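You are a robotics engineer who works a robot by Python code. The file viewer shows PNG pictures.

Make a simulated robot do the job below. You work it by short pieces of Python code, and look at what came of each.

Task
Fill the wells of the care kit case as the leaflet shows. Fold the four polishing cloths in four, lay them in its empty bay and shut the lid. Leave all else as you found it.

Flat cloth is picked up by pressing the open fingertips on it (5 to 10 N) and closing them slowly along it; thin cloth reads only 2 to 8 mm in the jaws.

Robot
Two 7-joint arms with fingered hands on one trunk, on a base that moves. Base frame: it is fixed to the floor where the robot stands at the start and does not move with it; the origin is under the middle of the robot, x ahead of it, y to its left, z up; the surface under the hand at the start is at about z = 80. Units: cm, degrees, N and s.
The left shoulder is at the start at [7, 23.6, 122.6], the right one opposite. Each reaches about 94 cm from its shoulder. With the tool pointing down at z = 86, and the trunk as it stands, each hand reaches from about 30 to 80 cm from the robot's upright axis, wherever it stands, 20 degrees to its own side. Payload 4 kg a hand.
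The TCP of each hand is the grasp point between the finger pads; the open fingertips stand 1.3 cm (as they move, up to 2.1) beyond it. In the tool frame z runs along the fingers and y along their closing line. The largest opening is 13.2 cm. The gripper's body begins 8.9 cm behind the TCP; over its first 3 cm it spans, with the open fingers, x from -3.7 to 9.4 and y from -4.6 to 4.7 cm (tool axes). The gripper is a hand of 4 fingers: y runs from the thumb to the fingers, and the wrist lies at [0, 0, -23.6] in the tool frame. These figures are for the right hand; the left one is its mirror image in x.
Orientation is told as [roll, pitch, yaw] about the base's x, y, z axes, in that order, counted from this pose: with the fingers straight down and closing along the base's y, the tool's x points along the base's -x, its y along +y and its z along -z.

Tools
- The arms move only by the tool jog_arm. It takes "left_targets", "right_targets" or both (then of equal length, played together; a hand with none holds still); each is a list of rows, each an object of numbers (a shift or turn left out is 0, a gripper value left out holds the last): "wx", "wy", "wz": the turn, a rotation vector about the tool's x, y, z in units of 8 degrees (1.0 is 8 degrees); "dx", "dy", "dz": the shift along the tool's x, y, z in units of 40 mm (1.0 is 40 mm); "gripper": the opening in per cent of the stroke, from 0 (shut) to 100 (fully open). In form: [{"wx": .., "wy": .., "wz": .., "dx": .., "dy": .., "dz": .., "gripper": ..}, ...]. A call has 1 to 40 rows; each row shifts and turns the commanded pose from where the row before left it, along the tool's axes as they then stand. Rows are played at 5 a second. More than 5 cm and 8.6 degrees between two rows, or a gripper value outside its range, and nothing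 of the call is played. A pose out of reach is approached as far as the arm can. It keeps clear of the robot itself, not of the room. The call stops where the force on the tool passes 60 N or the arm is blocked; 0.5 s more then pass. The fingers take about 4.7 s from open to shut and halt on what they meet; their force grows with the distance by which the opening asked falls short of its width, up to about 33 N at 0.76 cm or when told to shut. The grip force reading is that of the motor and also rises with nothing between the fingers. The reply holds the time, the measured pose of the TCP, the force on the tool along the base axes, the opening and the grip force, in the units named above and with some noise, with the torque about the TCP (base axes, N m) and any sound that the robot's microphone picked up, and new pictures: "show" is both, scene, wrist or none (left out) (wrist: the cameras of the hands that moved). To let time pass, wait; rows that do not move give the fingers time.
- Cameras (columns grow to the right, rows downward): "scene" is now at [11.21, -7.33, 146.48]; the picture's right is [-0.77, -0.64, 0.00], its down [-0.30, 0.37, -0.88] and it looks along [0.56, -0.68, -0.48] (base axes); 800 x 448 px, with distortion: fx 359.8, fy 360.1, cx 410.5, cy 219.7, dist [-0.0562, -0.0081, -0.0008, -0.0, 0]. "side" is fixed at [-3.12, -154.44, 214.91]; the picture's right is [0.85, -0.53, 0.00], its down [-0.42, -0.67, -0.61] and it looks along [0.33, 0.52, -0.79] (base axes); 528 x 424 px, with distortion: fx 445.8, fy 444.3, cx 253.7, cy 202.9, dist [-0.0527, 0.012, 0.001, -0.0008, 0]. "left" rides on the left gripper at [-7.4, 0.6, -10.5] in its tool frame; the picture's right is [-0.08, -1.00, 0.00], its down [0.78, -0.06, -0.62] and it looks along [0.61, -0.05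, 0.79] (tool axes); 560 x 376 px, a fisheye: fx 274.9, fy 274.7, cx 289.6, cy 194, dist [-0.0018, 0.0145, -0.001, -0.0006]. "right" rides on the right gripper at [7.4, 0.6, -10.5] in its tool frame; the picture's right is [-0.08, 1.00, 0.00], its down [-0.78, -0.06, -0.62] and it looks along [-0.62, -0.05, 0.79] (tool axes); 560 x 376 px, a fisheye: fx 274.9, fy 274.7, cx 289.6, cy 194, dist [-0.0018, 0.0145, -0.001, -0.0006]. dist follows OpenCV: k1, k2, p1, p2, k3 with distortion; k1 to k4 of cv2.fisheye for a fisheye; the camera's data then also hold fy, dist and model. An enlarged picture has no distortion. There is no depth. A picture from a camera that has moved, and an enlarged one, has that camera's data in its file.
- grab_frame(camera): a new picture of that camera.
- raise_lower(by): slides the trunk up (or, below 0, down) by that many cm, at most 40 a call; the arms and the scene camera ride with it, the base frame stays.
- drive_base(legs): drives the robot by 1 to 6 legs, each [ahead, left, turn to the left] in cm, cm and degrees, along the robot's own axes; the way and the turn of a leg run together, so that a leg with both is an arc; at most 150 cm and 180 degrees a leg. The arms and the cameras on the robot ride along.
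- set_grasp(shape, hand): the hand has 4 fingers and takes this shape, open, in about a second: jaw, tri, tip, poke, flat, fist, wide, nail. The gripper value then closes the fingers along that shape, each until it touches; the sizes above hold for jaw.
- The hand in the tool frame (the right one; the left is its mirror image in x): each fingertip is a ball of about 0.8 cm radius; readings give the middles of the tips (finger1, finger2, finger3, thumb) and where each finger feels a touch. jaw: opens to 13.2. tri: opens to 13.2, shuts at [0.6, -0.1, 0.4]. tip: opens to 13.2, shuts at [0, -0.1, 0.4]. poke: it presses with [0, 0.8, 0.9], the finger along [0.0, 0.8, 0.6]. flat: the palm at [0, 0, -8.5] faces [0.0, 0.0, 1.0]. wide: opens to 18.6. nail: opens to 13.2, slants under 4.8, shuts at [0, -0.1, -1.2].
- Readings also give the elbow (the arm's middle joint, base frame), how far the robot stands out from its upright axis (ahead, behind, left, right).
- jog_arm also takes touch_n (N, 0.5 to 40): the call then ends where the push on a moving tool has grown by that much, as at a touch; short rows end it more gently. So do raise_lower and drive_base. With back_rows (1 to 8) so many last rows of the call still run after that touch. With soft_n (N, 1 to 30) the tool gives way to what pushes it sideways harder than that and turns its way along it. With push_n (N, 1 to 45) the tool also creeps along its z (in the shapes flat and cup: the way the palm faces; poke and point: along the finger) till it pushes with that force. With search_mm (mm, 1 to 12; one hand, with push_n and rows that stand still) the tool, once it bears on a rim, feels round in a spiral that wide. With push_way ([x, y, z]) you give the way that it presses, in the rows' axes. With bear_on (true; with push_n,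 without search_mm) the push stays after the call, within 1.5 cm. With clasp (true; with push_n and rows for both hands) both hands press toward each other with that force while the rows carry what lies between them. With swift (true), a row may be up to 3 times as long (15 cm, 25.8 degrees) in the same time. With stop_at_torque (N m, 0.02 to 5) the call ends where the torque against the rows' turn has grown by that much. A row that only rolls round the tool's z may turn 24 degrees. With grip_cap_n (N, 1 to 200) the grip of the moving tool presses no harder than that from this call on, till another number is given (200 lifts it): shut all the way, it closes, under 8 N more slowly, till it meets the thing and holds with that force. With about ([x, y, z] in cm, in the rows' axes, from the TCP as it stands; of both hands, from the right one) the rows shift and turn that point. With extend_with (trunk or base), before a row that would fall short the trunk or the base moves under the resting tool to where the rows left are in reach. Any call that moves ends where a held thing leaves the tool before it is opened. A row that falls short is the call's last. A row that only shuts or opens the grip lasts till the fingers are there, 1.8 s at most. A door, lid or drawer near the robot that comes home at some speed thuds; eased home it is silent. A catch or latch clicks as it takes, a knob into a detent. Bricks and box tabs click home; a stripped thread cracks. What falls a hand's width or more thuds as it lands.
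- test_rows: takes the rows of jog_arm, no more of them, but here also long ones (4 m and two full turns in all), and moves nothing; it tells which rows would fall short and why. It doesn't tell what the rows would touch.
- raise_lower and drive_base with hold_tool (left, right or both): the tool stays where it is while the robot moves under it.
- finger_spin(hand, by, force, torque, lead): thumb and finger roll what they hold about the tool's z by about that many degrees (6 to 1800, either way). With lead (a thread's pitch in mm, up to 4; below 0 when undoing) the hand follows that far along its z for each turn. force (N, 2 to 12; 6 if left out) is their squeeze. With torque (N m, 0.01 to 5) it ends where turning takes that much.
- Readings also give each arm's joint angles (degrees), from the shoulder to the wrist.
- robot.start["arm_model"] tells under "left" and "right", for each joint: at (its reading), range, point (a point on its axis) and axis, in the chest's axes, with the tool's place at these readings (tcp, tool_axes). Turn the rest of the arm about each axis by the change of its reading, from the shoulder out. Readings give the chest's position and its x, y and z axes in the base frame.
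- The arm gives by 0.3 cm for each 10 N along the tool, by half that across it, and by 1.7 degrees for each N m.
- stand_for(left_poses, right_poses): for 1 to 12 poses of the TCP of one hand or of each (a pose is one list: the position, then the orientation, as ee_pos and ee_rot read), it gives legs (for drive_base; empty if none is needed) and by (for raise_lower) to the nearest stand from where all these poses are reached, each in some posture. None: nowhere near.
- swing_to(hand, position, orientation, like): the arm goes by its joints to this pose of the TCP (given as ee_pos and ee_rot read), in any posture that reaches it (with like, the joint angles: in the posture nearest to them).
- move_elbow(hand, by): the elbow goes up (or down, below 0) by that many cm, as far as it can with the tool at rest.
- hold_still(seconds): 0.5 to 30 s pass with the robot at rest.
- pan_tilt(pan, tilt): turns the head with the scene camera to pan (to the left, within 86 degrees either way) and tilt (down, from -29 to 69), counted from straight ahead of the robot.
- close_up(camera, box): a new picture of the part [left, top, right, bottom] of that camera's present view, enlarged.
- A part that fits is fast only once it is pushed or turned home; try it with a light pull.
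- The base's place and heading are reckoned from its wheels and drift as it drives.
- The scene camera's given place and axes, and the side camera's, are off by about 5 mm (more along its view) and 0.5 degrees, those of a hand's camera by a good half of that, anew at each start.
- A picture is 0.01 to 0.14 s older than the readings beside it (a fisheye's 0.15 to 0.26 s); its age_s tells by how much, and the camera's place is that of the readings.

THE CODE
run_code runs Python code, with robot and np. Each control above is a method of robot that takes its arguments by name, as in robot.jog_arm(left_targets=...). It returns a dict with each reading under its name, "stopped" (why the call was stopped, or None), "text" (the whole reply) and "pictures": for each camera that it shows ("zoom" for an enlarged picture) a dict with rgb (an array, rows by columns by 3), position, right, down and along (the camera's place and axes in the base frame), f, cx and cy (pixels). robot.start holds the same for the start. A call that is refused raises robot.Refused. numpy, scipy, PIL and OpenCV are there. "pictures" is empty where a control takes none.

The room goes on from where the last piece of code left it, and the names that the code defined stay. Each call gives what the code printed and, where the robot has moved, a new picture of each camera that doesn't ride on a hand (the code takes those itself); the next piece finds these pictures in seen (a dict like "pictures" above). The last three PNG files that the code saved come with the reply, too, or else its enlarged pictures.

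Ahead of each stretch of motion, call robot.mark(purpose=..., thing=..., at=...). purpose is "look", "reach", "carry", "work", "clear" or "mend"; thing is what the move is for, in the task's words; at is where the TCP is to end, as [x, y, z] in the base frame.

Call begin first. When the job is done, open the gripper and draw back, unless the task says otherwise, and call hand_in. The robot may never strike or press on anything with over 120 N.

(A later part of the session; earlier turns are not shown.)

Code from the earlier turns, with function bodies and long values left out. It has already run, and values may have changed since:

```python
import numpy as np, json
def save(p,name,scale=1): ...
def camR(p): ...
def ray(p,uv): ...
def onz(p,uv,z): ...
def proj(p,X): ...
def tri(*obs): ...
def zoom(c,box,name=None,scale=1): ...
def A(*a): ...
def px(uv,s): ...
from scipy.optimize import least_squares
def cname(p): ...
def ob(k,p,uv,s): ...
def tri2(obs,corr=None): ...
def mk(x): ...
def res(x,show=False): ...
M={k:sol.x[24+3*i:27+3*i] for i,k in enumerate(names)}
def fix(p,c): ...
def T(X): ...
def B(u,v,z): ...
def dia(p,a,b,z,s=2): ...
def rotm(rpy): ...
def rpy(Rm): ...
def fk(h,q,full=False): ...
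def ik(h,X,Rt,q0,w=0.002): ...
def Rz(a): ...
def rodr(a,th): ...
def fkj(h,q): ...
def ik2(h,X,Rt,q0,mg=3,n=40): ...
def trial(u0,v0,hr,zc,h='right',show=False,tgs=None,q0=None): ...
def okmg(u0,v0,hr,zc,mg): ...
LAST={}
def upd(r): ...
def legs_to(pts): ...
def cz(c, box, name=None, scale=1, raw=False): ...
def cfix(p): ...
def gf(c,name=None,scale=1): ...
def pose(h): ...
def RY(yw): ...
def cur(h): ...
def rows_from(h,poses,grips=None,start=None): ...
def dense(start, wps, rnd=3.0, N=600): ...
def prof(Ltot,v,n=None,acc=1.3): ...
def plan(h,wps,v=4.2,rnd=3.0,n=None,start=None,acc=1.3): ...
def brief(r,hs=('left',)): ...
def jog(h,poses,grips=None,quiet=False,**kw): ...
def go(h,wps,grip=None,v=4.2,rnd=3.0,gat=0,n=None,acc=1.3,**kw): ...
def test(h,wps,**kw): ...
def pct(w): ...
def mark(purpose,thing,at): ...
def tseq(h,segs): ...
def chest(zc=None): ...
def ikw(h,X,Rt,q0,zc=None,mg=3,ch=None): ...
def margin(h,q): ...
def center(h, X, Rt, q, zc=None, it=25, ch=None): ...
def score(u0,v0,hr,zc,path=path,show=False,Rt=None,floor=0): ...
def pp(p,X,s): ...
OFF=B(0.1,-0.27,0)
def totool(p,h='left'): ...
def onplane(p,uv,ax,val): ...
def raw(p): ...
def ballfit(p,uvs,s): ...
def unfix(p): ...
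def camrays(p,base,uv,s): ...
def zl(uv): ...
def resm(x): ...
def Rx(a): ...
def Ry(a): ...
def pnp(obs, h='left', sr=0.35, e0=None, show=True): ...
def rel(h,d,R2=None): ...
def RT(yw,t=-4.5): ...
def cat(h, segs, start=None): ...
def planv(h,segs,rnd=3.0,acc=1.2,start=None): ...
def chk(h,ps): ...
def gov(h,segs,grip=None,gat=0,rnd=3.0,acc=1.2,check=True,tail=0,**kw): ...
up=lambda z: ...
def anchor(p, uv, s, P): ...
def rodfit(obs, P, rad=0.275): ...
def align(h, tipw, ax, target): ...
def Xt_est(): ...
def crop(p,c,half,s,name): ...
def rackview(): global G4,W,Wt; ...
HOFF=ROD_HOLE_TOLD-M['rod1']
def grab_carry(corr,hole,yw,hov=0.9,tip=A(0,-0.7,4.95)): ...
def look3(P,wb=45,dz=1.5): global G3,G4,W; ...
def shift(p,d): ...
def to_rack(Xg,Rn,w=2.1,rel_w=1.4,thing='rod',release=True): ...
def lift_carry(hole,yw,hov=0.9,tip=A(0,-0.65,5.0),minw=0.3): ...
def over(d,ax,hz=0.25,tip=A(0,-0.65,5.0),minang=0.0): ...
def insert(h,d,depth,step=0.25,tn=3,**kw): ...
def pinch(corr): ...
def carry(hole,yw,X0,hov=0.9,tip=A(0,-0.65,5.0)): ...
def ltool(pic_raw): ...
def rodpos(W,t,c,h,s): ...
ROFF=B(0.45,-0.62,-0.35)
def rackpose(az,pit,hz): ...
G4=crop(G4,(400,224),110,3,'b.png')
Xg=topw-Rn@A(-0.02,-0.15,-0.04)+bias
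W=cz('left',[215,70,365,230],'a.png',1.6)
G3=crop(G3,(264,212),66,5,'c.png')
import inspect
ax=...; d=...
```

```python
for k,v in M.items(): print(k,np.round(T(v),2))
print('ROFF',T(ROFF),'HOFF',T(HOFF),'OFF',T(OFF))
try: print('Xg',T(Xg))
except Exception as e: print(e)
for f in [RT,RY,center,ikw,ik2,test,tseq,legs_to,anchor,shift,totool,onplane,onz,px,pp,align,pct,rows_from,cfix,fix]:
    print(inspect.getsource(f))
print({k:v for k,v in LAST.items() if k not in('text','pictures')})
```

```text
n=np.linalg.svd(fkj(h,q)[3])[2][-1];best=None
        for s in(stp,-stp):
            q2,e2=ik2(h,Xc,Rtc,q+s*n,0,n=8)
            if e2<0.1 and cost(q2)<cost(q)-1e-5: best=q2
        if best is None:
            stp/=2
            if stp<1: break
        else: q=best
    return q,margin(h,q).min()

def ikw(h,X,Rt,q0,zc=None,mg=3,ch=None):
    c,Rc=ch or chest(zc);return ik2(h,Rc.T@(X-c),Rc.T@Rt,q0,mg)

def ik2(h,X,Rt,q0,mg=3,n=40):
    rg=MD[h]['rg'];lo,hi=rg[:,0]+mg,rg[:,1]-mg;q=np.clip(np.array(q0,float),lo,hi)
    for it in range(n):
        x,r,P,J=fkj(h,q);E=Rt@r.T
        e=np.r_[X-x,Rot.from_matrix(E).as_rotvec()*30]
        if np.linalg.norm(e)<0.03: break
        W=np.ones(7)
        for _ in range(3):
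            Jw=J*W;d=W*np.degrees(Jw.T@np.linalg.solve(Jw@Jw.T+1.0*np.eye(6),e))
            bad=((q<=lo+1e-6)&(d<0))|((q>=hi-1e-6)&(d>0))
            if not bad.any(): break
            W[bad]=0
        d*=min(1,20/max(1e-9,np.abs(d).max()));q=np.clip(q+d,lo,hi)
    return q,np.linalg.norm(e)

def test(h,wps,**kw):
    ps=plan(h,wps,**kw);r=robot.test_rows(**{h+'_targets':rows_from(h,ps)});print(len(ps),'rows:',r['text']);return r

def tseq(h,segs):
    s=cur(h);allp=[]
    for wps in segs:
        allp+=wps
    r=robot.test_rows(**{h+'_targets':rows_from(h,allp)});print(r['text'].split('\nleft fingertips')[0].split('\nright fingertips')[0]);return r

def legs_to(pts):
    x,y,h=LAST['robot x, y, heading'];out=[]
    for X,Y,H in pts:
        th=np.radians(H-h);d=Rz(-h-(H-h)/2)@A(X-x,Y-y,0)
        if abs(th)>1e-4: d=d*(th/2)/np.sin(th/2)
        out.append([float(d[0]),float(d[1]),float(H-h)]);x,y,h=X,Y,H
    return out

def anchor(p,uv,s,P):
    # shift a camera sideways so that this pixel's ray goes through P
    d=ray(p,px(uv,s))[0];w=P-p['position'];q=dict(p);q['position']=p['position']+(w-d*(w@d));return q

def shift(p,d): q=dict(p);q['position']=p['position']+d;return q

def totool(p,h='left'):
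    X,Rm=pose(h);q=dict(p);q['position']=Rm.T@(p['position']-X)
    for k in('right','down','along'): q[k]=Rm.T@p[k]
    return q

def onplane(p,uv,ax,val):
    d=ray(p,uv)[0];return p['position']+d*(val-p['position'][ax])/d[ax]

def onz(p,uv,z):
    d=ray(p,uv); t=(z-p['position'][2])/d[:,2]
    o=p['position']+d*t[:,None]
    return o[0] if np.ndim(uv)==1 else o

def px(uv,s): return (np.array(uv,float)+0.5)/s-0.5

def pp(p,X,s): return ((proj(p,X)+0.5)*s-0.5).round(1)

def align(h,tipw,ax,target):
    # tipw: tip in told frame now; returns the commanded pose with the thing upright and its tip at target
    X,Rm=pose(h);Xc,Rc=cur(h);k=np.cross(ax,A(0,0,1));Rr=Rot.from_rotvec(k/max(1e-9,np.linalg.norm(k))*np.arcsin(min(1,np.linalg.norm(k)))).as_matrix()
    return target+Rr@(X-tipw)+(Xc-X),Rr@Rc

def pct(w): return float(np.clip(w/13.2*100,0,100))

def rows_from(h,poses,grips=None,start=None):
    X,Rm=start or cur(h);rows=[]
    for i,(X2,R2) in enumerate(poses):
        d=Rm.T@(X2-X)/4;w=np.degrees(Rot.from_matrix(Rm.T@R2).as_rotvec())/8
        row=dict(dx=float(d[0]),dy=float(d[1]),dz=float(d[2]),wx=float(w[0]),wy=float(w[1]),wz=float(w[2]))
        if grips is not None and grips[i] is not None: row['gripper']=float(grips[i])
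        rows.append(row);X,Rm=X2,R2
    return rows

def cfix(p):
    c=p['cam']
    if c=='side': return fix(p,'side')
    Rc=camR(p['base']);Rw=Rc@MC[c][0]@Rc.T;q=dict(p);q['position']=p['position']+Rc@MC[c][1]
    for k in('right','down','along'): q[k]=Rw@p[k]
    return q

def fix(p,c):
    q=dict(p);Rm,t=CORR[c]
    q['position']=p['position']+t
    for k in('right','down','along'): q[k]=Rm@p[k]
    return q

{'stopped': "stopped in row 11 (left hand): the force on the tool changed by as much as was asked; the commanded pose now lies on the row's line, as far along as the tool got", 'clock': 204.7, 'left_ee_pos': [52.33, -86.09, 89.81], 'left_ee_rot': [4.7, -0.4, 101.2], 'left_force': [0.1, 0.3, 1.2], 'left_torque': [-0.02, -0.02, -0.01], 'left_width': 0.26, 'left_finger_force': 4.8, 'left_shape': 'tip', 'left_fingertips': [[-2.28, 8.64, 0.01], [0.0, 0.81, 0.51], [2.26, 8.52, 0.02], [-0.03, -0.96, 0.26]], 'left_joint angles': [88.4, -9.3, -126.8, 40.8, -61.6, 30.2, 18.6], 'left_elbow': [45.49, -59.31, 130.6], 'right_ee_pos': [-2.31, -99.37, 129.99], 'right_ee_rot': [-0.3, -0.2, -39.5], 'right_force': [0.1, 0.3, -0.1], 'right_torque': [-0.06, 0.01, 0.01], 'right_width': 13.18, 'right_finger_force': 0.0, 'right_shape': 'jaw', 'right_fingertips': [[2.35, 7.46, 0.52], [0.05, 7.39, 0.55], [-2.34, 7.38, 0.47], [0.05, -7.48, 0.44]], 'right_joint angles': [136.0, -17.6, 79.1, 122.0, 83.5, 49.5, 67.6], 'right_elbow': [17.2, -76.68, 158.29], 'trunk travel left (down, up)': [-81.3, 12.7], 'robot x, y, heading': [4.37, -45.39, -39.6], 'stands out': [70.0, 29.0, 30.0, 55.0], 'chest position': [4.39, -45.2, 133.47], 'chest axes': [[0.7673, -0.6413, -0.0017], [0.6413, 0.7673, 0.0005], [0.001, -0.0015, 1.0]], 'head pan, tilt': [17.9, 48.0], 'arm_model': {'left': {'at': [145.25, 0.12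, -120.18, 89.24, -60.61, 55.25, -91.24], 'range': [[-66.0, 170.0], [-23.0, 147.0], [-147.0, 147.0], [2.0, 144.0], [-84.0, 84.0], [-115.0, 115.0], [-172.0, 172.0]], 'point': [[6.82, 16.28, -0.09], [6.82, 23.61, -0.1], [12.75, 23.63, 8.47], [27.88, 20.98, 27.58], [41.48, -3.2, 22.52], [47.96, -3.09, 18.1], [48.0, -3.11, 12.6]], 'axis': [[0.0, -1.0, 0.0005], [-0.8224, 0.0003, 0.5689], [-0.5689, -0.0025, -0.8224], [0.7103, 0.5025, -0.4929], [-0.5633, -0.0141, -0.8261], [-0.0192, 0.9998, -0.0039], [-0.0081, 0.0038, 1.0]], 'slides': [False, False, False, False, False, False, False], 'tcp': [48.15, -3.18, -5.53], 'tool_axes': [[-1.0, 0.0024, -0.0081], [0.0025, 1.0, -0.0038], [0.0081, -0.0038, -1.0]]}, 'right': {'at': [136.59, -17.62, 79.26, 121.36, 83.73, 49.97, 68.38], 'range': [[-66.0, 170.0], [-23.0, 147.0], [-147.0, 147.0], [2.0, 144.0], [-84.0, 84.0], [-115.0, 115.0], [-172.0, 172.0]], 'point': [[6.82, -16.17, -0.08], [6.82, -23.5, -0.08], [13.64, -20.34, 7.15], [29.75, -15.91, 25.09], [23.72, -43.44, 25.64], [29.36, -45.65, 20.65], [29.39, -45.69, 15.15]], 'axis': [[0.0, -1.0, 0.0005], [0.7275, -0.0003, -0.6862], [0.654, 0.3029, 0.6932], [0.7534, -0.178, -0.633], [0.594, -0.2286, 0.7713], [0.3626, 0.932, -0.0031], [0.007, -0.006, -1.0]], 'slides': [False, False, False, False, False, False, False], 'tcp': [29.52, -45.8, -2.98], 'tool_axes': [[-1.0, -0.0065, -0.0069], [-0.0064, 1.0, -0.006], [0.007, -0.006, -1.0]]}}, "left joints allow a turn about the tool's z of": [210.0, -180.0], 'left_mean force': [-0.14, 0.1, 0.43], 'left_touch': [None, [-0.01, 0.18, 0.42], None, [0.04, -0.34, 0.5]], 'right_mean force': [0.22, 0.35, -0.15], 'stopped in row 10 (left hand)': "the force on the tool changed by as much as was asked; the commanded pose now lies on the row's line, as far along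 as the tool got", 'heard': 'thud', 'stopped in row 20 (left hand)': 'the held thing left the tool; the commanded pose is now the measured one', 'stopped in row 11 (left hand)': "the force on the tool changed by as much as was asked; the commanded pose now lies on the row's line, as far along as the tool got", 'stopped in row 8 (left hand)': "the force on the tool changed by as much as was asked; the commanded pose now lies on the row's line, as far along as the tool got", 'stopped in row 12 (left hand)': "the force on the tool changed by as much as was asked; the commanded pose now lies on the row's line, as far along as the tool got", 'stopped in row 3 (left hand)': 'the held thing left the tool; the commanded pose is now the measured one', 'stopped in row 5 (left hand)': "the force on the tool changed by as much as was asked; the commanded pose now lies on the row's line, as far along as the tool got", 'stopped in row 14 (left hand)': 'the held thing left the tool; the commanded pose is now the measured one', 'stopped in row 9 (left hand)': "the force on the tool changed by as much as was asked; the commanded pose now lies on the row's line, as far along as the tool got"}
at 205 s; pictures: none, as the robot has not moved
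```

```python
for k,v in M.items(): print(k,np.round(T(v),2))
print('ROFF',T(ROFF),'HOFF',T(HOFF),'OFF',T(OFF))
try: print('Xg',T(Xg))
except Exception as e: print(e)
Z=cz('scene',[660,265,750,330],'a.png',1.3)
Z=cz('scene',[685,195,775,260],'b.png',1.3)
```

```text
FL top [ 58.94 -31.48  90.49]
FR top [ 58.81 -69.32  90.33]
BL top [ 79.63 -31.46  90.54]
BR top [ 79.61 -69.31  90.49]
FR bot [ 58.8  -69.2   80.68]
key [ 70.85 -64.99  86.32]
rod4 [ 75.65 -65.42  86.34]
div back [ 78.78 -51.62  87.97]
b FR [ 53.79 -49.34  80.66]
o FL [ 54.6  -52.36  80.61]
lidBR [ 80.22 -69.37  90.77]
FL bot [ 58.8  -31.49  80.66]
rod2 top [84.85  8.25 86.32]
rod3 top [85.    4.27 86.31]
rod4 top [85.11  0.27 86.32]
rod1 h [84.73 12.26 82.82]
rod2 h [84.86  8.25 82.9 ]
rod3 h [84.99  4.28 82.88]
rod4 h [85.14  0.29 82.84]
key h [85.39 -5.7  82.78]
rack FL [81.66 15.1  82.86]
rack BL [87.63 15.33 82.84]
rack FR [82.45 -8.82 82.72]
rack BR [88.4  -8.59 82.86]
rack FRb [82.43 -8.78 80.73]
keyL [85.33 -3.82 86.19]
keyR [85.43 -7.71 86.2 ]
y FR [ 55.01 -17.21  80.55]
b FL [ 55.49 -22.37  80.67]
wax [ 74.3  -21.42  85.52]
grease [60.47 -4.8  84.06]
polish [ 63.16 -24.53  83.85]
bottle [67.49 13.98 85.87]
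rod1 [ 75.64 -55.21  86.34]
rod2 [ 75.64 -58.59  86.34]
rod3 [ 75.63 -62.02  86.31]
y NL [27.14  9.7  80.69]
y NR [ 27.86 -17.37  80.7 ]
b NL [ 28.6  -20.21  80.7 ]
T NL [24.72 24.4  80.56]
wblue [ 64.72 -57.35  86.33]
wred [ 64.23 -64.49  86.33]
wbottle [ 71.04 -55.43  86.33]
wwax [ 71.03 -60.11  86.33]
rod1 top [84.73 12.26 86.32]
f tip [ 73.8  -49.41  81.43]
f collar [ 77.62 -50.6   81.95]
f head end [ 78.35 -50.89  82.1 ]
f corner [ 79.   -51.34  81.1 ]
ROFF [ 0.45 -0.62 -0.35] HOFF [ 0.24 -0.66  0.03] OFF [ 0.1  -0.27  0.  ]
Xg [85.22 12.31 85.86]
at 205 s; pictures: a.png, b.png
```

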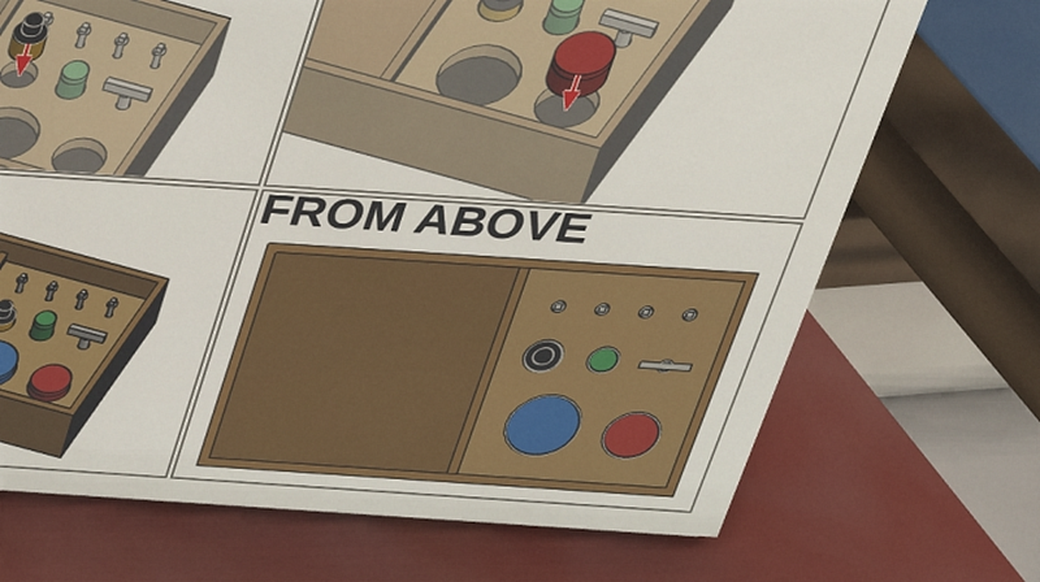

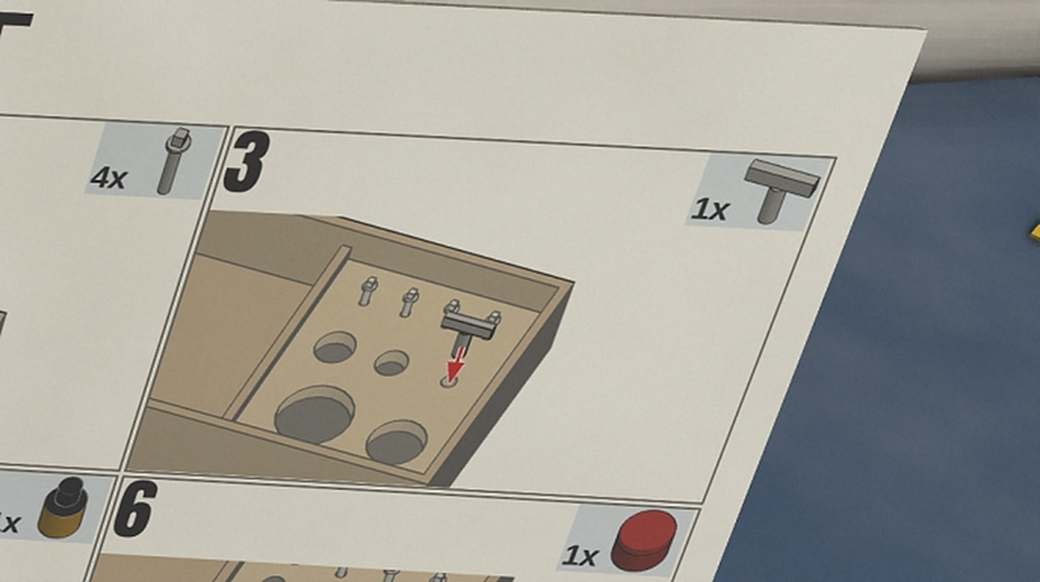

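```python
Pk=B(85.38,-5.76,86.2)+ROFF
Rn=RT(92);Xg=Pk-up(0.55)-Rn@A(0,-0.12,0.42)
print(T(Xg))
r=to_rack(Xg+up(0.9),Rn,w=2.1,rel_w=1.3,thing='drum key')
W=cz('left',[195,40,385,260],'a.png',1.4);Wt=totool(W)
u=proj(gf('scene'),Pk);G4=cz('scene',[u[0]-45,u[1]-25,u[0]+45,u[1]+25],None);G4=crop(G4,(400,224),150,2.5,'b.png')
Z=cz('scene',[425,235,535,335],'c.png',1.2)
```

```text
[85.74 -6.38 85.73]
t=211.7 stopped=None
 left T=[85.55 -6.37 86.58] rot=[ 4.5   0.   92.43] F=[0.13 0.25 0.5 ] w=2.08 gf=0.0 q=[  88   60 -123   60  -63   18  -61]
 left joints allow a turn about the tool's z of: [120.0, -250.0]
Traceback (most recent call last):
  File "code102", line 7, in <module>
    u=proj(gf('scene'),Pk);G4=cz('scene',[u[0]-45,u[1]-25,u[0]+45,u[1]+25],None);G4=crop(G4,(400,224),150,2.5,'b.png')
                                                                                    ~~~~^^^^^^^^^^^^^^^^^^^^^^^^^^^^^^
  File "code34", line 20, in crop
    im.crop((x,y,x+2*half,y+2*half)).resize((2*half*s,2*half*s),Image.BICUBIC).save(name)
    ~~~~~~~~~~~~~~~~~~~~~~~~~~~~~~~~~~~~~~~^^^^^^^^^^^^^^^^^^^^^^^^^^^^^^^^^^^
TypeError: 'float' object cannot be interpreted as an integer
at 212 s; pictures: scene, side, a.png
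```

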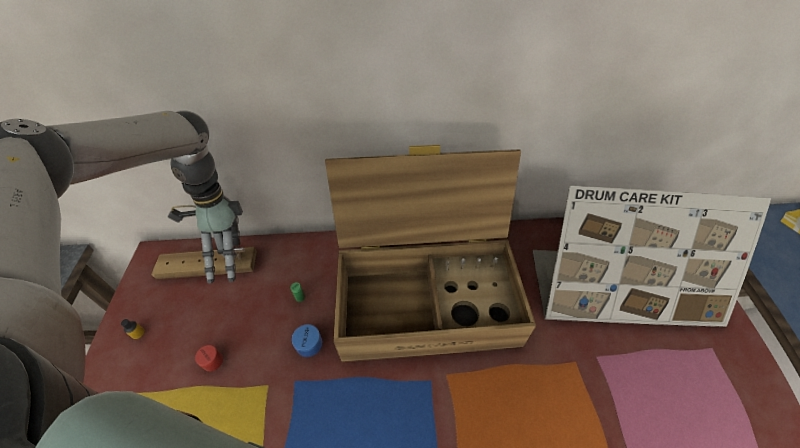

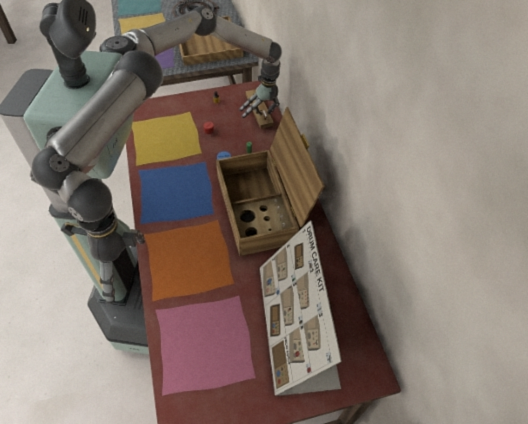

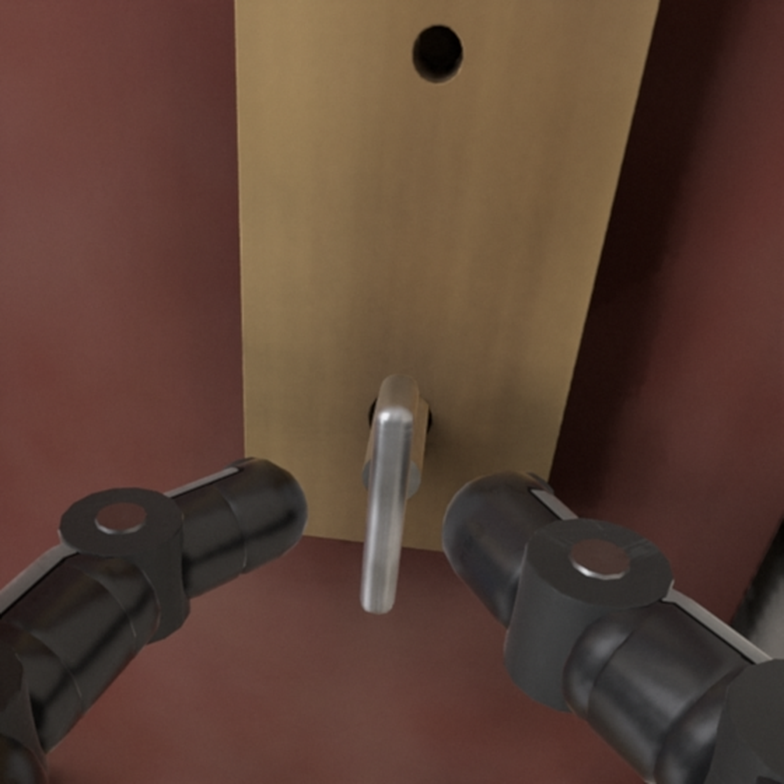

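```python
X,Rm=pose('left')
for z in (85.6,85.85,86.1):
    a=onz(W,px((395,412),1.4),z);b=onz(W,px((377,607),1.4),z);print(z,T(a),T(b),np.linalg.norm(a-b),Rm.T@((a+b)/2-X))
for z in (82.3,82.5,82.7):
    a=onz(W,px((437,53),1.4),z);b=onz(W,px((400,414),1.4),z);print(z,T(a),T(b),np.linalg.norm(a-b),np.linalg.norm(M['rod4 h']-M['key h']))
print(LAST['left_fingertips'])
for t in LAST['left_fingertips']: print(pp(Wt,A(*t),1.4))
u=proj(gf('scene'),Pk);G4=cz('scene',[u[0]-45,u[1]-25,u[0]+45,u[1]+25],None);G4=crop(G4,(400,224),110,3,'b.png')
Z=cz('scene',[425,235,535,335],'c.png',1.2)
```

```text
85.6 [85.67 -4.75 85.6 ] [85.84 -8.58 85.6 ] 3.839051996099641 [ 0.3  -0.27  0.96]
85.85 [85.67 -4.61 85.85] [85.84 -8.36 85.85] 3.754667364160786 [ 0.13 -0.26  0.71]
86.1 [85.67 -4.48 86.1 ] [85.84 -8.15 86.1 ] 3.670282732221938 [-0.05 -0.25  0.46]
82.3 [85.52 -0.55 82.3 ] [85.76 -6.54 82.3 ] 5.998496860662103 5.992721999452702
82.5 [85.53 -0.52 82.5 ] [85.76 -6.43 82.5 ] 5.916738218743115 5.992721999452702
82.7 [85.53 -0.5  82.7 ] [85.76 -6.33 82.7 ] 5.834979576824141 5.992721999452702
[[-2.32, 10.02, -1.07], [0.02, 1.83, 0.5], [2.34, 10.19, -1.2], [0.06, -1.94, 0.32]]
[-467.1  379.2]
[250.8 511. ]
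[-319.4  666.1]
[493.7 535.6]
at 212 s; pictures: b.png, c.png
```

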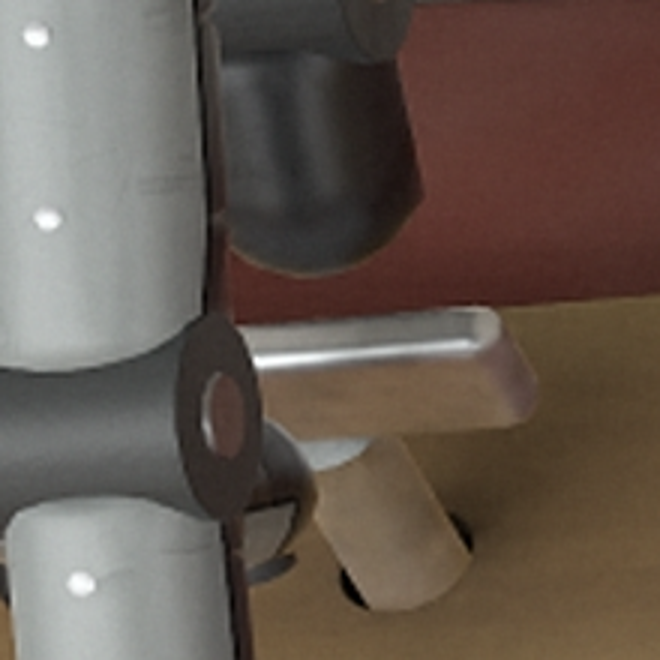

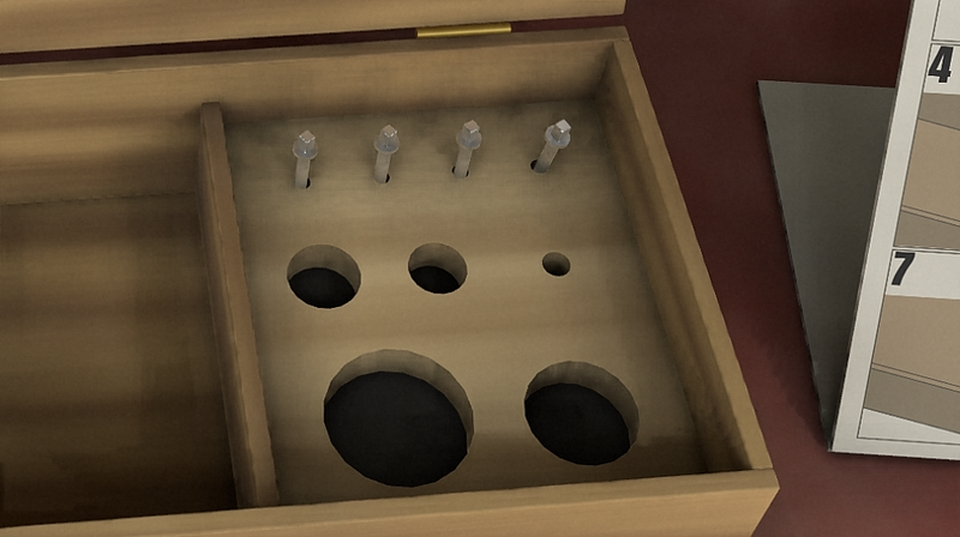

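```python
r=pinch((0.2,-0.18,0.9))
W=cz('left',[195,40,385,260],'a.png',1.4)
```

```text
t=214.3 stopped=None
 left T=[85.67 -6.58 85.68] rot=[ 4.5   0.   92.43] F=[-0.1  -0.03  0.4 ] w=0.32 gf=6.4 q=[  86   58 -122   59  -62   18  -61]
 left_touch: [-, [-0.01, 0.21, 0.31], -, [-0.03, -0.4, 0.4]]
 left joints allow a turn about the tool's z of: [120.0, -250.0]
at 214 s; pictures: scene, side, a.png
```

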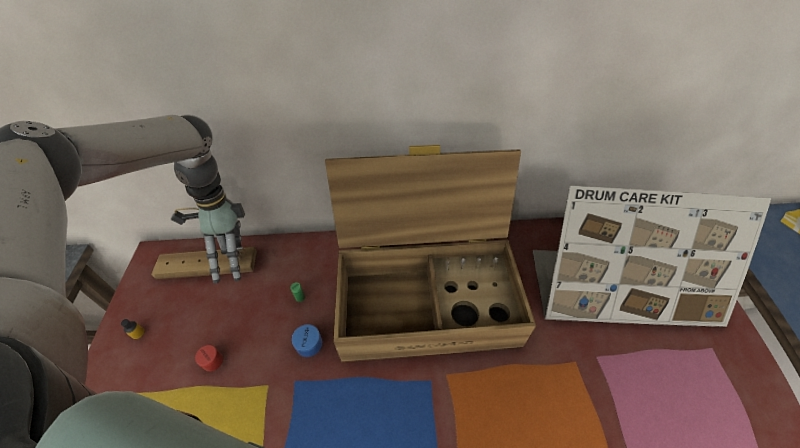

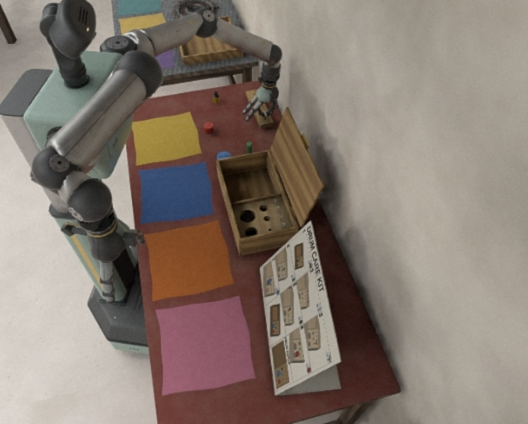

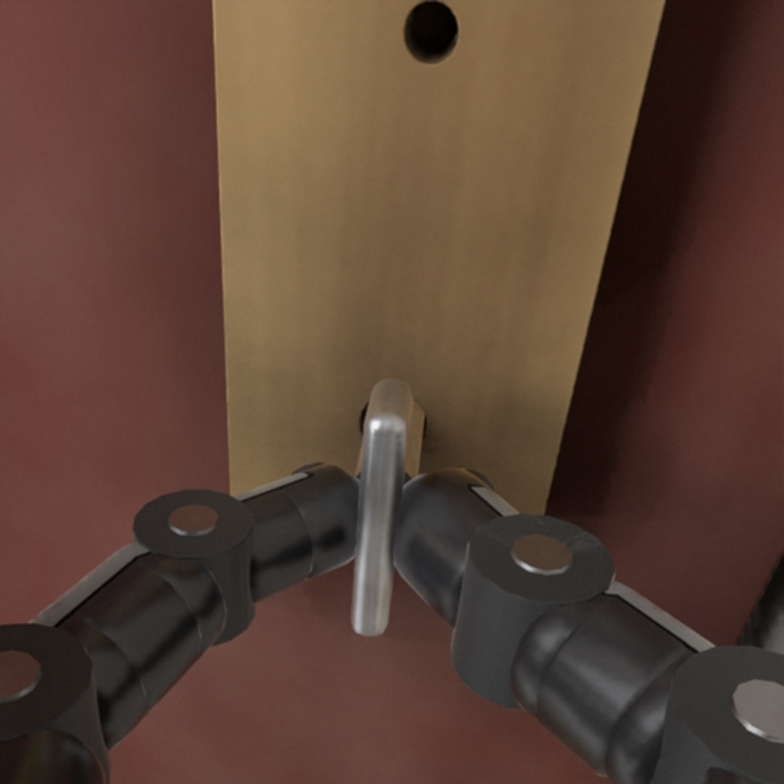

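```python
X0,Rc0=cur('left');Rn=RT(87.5);ktip=A(0,-0.45,4.7);Xh=M['key']+HOFF+up(1.0)-Rn@ktip
mark('carry','drum key',Xh-up(2.7))
segs=[(X0+up(2.6),Rc0,0.8),(X0+up(6),Rc0,2.5),(B(76,-13,96),RT(92),3.6),(B(72,-30,97.5),RT(91),3.6),(B(71,-59,97.5),Rn,3.6),(Xh+up(3.0),Rn,2.5),(Xh,Rn,1.2)]
ps=planv('left',segs,[0.5,2,4,4,3,1.5],0.8);print(len(ps),chk('left',ps),tseq('left',[[(Xh,Rn),(Xh-up(3),Rn)]]) is None)
```

```text
every row is in reach
29 True False
at 214 s; pictures: scene, side
```

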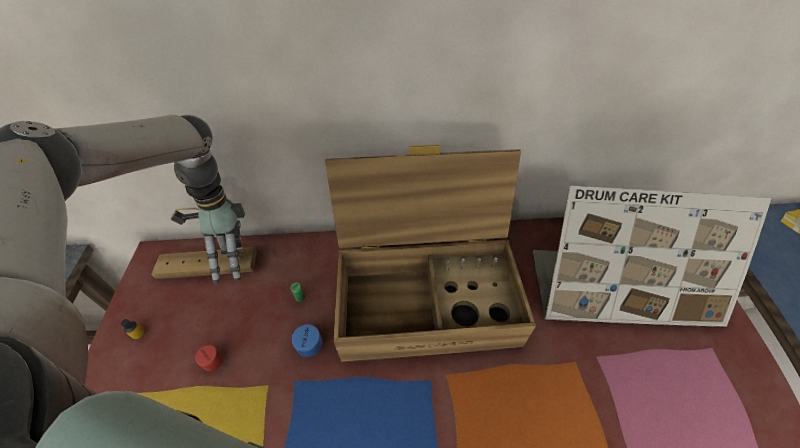

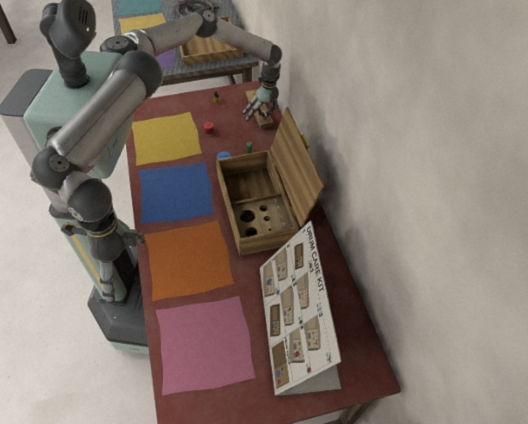

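```python
r=gov('left',segs,rnd=[0.5,2,4,4,3,1.5],acc=0.8,tail=2,check=False)
look3(M['key'])
```

```text
t=221.3 stopped=None
 left T=[ 70.96 -65.64  92.1 ] rot=[ 4.3   0.2  87.73] F=[-0.28  0.23  0.1 ] w=0.32 gf=7.2 q=[  91   -4 -117   58  -68   19   -6]
 left_touch: [-, [-0.03, 0.28, 0.4], -, [0.03, -0.42, 0.47]]
 left joints allow a turn about the tool's z of: [190.0, -190.0]
at 221 s; pictures: scene, side, a.png, b.png, c.png
```

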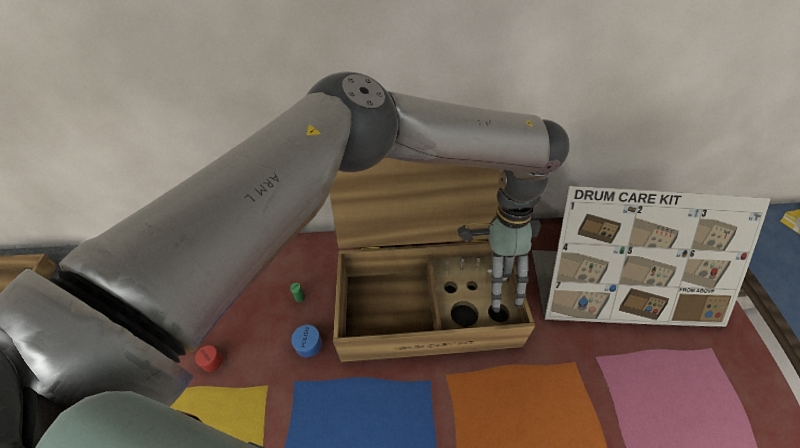

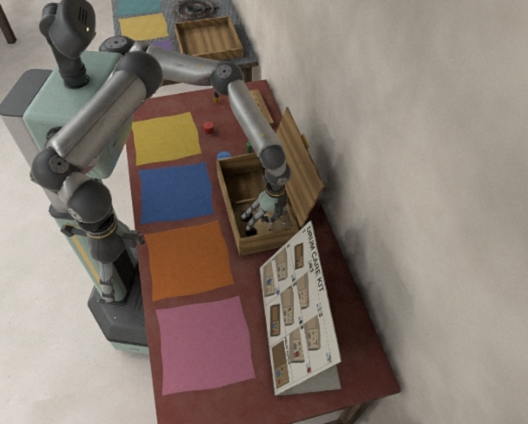

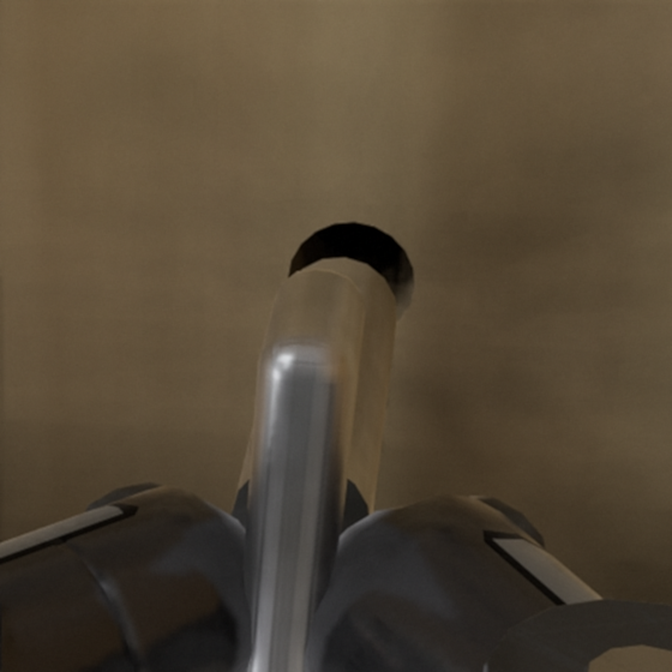

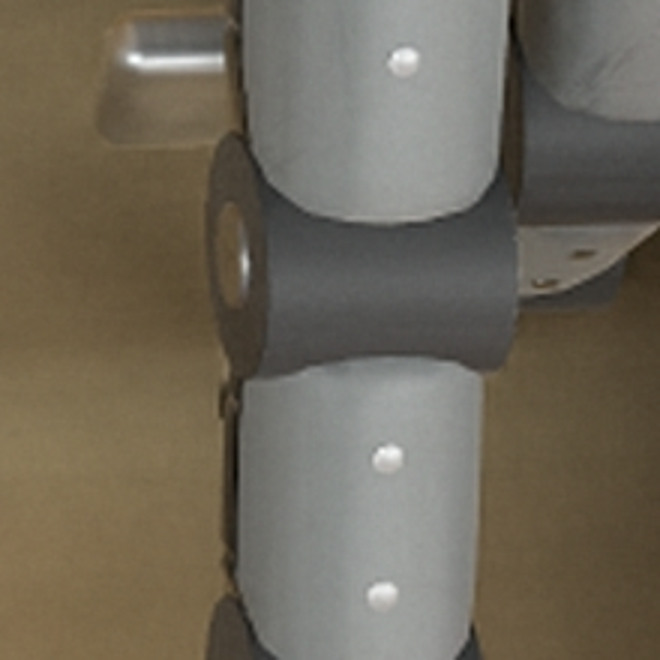

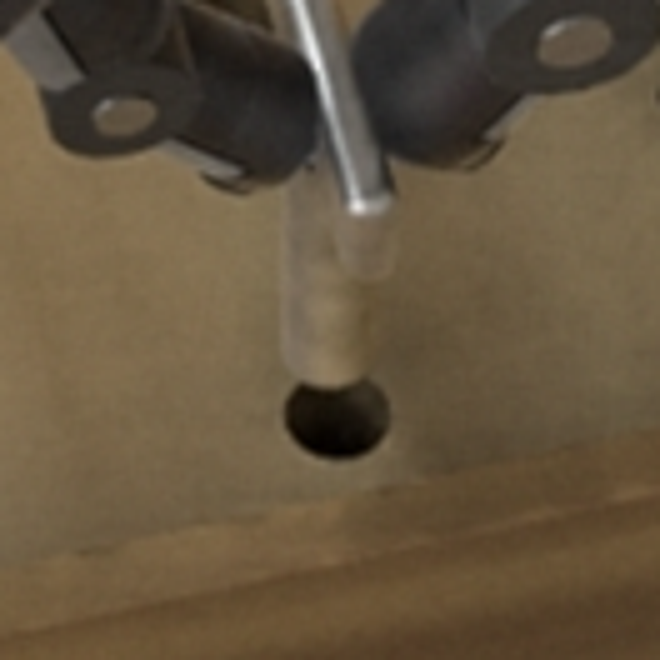

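```python
d,ax=rodfit([(W,1.2,(351,277),(341,258),(305,520)),(G3,5,(338,418),(327,388),(329,200))],M['key'],rad=0.48)
```

```text
tip-hole [-0.1   0.15  1.02] lean deg (top toward u,v) [0.65 7.08] rms 0.13
at 221 s; pictures: none, as the robot has not moved
```

```python
W2=cz('left',[195,40,385,260],'a.png',1.4)
u=proj(gf('scene'),M['key']+OFF+up(4));G4=cz('scene',[u[0]-45,u[1]-25,u[0]+45,u[1]+25],'b.png',1.3)
```

```text
at 221 s; pictures: a.png, b.png
```

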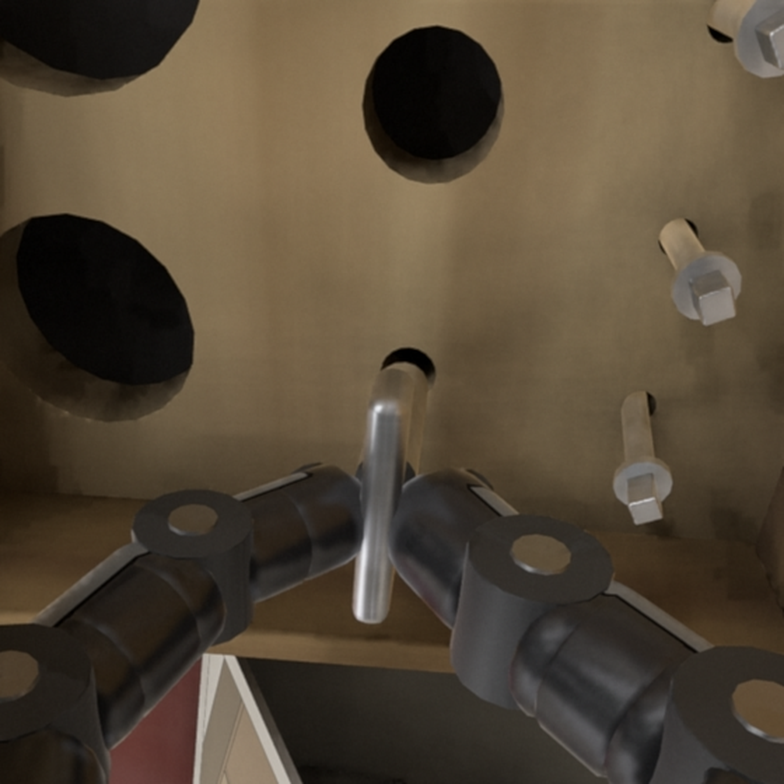

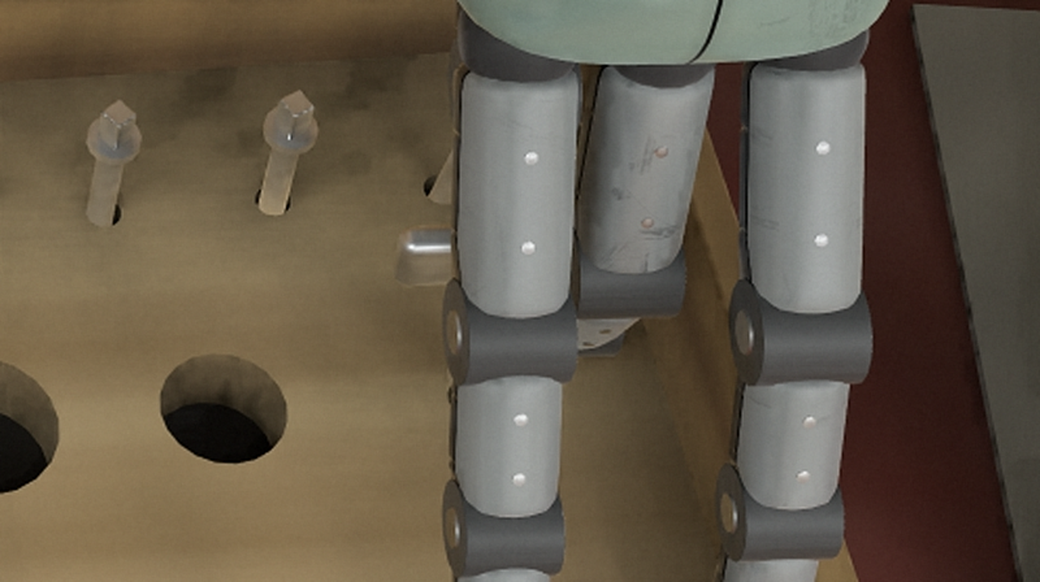

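```python
P=M['key']
cw=anchor(W2,(408,374),1.4,P);cw1=anchor(W,(351,277),1.2,P);cs=anchor(G3,(338,418),5,P);ch_=anchor(G4,(223,409),1.3,M['wwax'])
def f(x):
    tip=P+x[:3];ax=A(x[3],x[4],1);ax/=np.linalg.norm(ax);b=Rz(x[5])@B(0,1,0);b-=ax*(b@ax);b/=np.linalg.norm(b);top=tip+ax*x[6];r=[]
    for q,s,uv,X in[(cw,1.4,(386,408),top+b*1.87),(cw,1.4,(372,617),top-b*1.87),(cs,5,(370,206),top-b*1.87),(ch_,1.3,(413,240),top+b*1.87)]:
        r+=list(np.cross(ray(q,px(uv,s))[0],X-q['position'])/0.05)
    for q,s,e in[(cw1,1.2,(341,258)),(cs,5,(327,388))]:
        w=tip-q['position'];n=np.cross(np.cross(ax,w),ax);n/=np.linalg.norm(n)
        r+=list(np.cross(ray(q,px(e,s))[0],tip-0.48*n-q['position'])/0.03)
    return np.array(r)
s_=least_squares(f,A(0,0,1,0,0,0,4.8));x=s_.x;print(T(x[:3]),np.degrees(T(A(x[3],x[4],0))),x[5:],np.sqrt(np.mean(s_.fun**2)))
```

```text
[-0.1   0.18  1.03] [-0.33  2.83  0.  ] [-2.08  4.77] 0.8040782898040052
at 221 s; pictures: none, as the robot has not moved
```

```python
ax=A(x[3],x[4],1);ax/=np.linalg.norm(ax)
r=over(x[:3],ax,hz=0.25,tip=ktip)
look3(M['key'])
W2=cz('left',[195,40,385,260],'b.png',1.4)
```

```text
t=222.6 stopped=None
 left T=[ 71.11 -66.03  91.29] rot=[ 4.9  -2.7  87.73] F=[-0.41 -0.03  0.1 ] w=0.32 gf=7.0 q=[  90   -9 -121   49  -70   24   -9]
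 left_touch: [-, [-0.08, 0.22, 0.44], -, [0.0, -0.48, 0.35]]
 left joints allow a turn about the tool's z of: [180.0, -190.0]
at 223 s; pictures: scene, side, a.png, c.png, b.png
```

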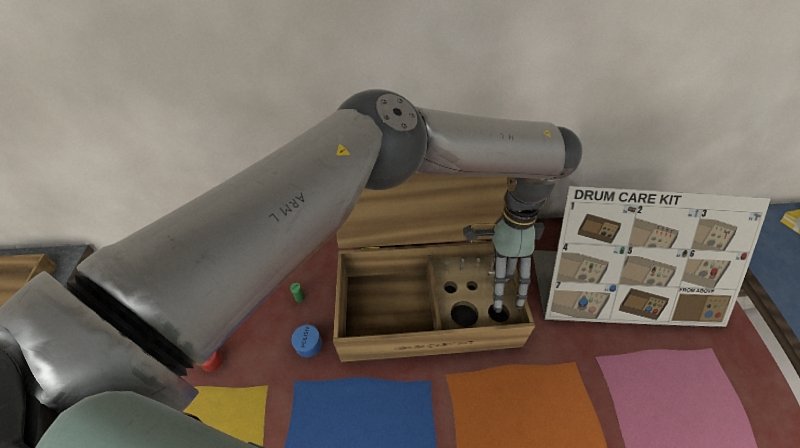

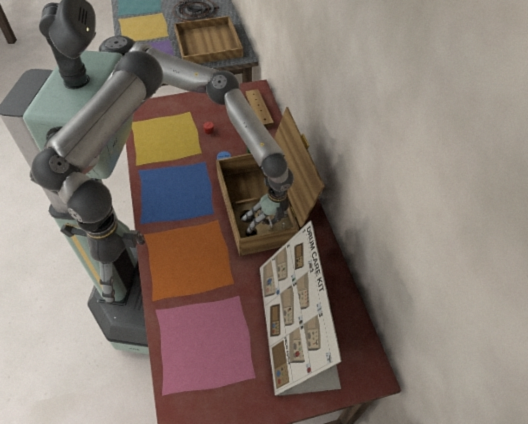

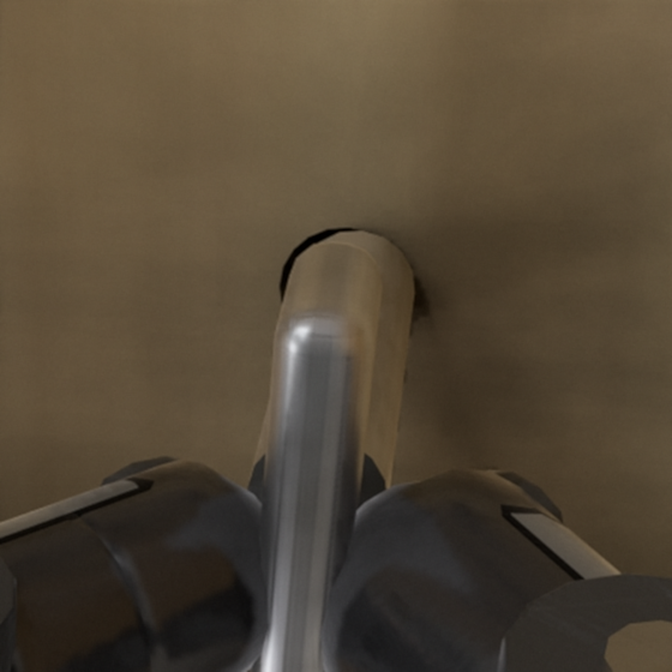

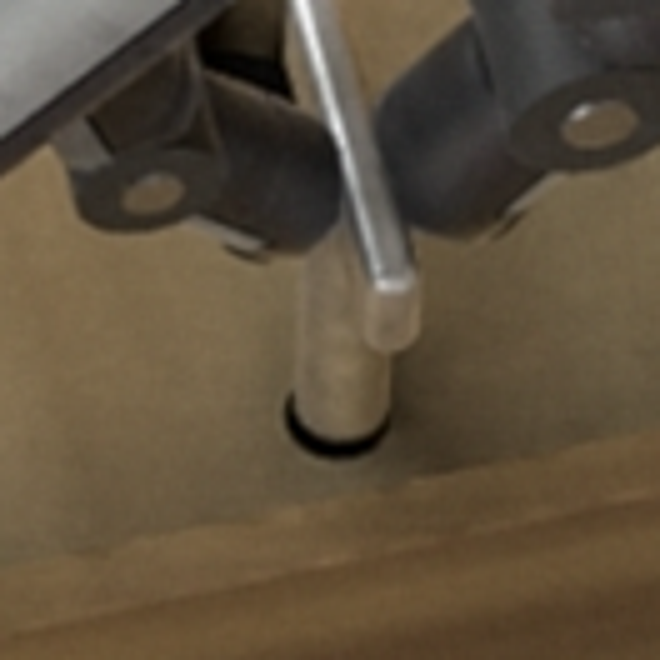

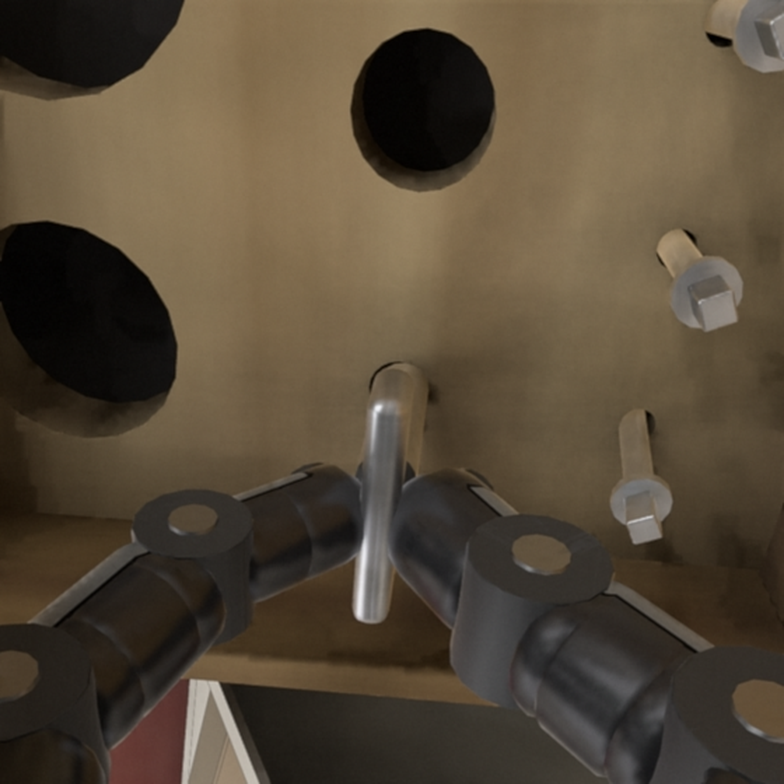

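```python
d,ax_=rodfit([(W,1.2,(345,285),(357,230),(319,500)),(G3,5,(338,418),(341,441),(345,260))],M['key'],rad=0.48)
assert np.hypot(d[0],d[1])<0.25
r=insert('left',d,2.0,tn=2.5)
look3(M['key'])
```

```text
tip-hole [0.05 0.04 0.12] lean deg (top toward u,v) [1.36 7.7 ] rms 0.17
t=225.3 stopped=stopped in row 10 (left hand): the force on the tool changed by as much as was asked; the commanded pose now lies on the row's line, as far along as the tool got
 left T=[ 71.06 -66.09  89.5 ] rot=[ 4.9  -2.7  87.73] F=[0.13 0.25 0.6 ] w=0.35 gf=6.9 q=[  88  -10 -122   46  -68   24   -9]
 left_touch: [-, [-0.02, 0.2, 0.34], -, [0.01, -0.41, 0.37]]
 left joints allow a turn about the tool's z of: [180.0, -200.0]
 stopped in row 10 (left hand): the force on the tool changed by as much as was asked; the commanded pose now lies on the row's line, as far along as the tool got
depth reached 1.67
at 225 s; pictures: scene, side, a.png, b.png, c.png
```

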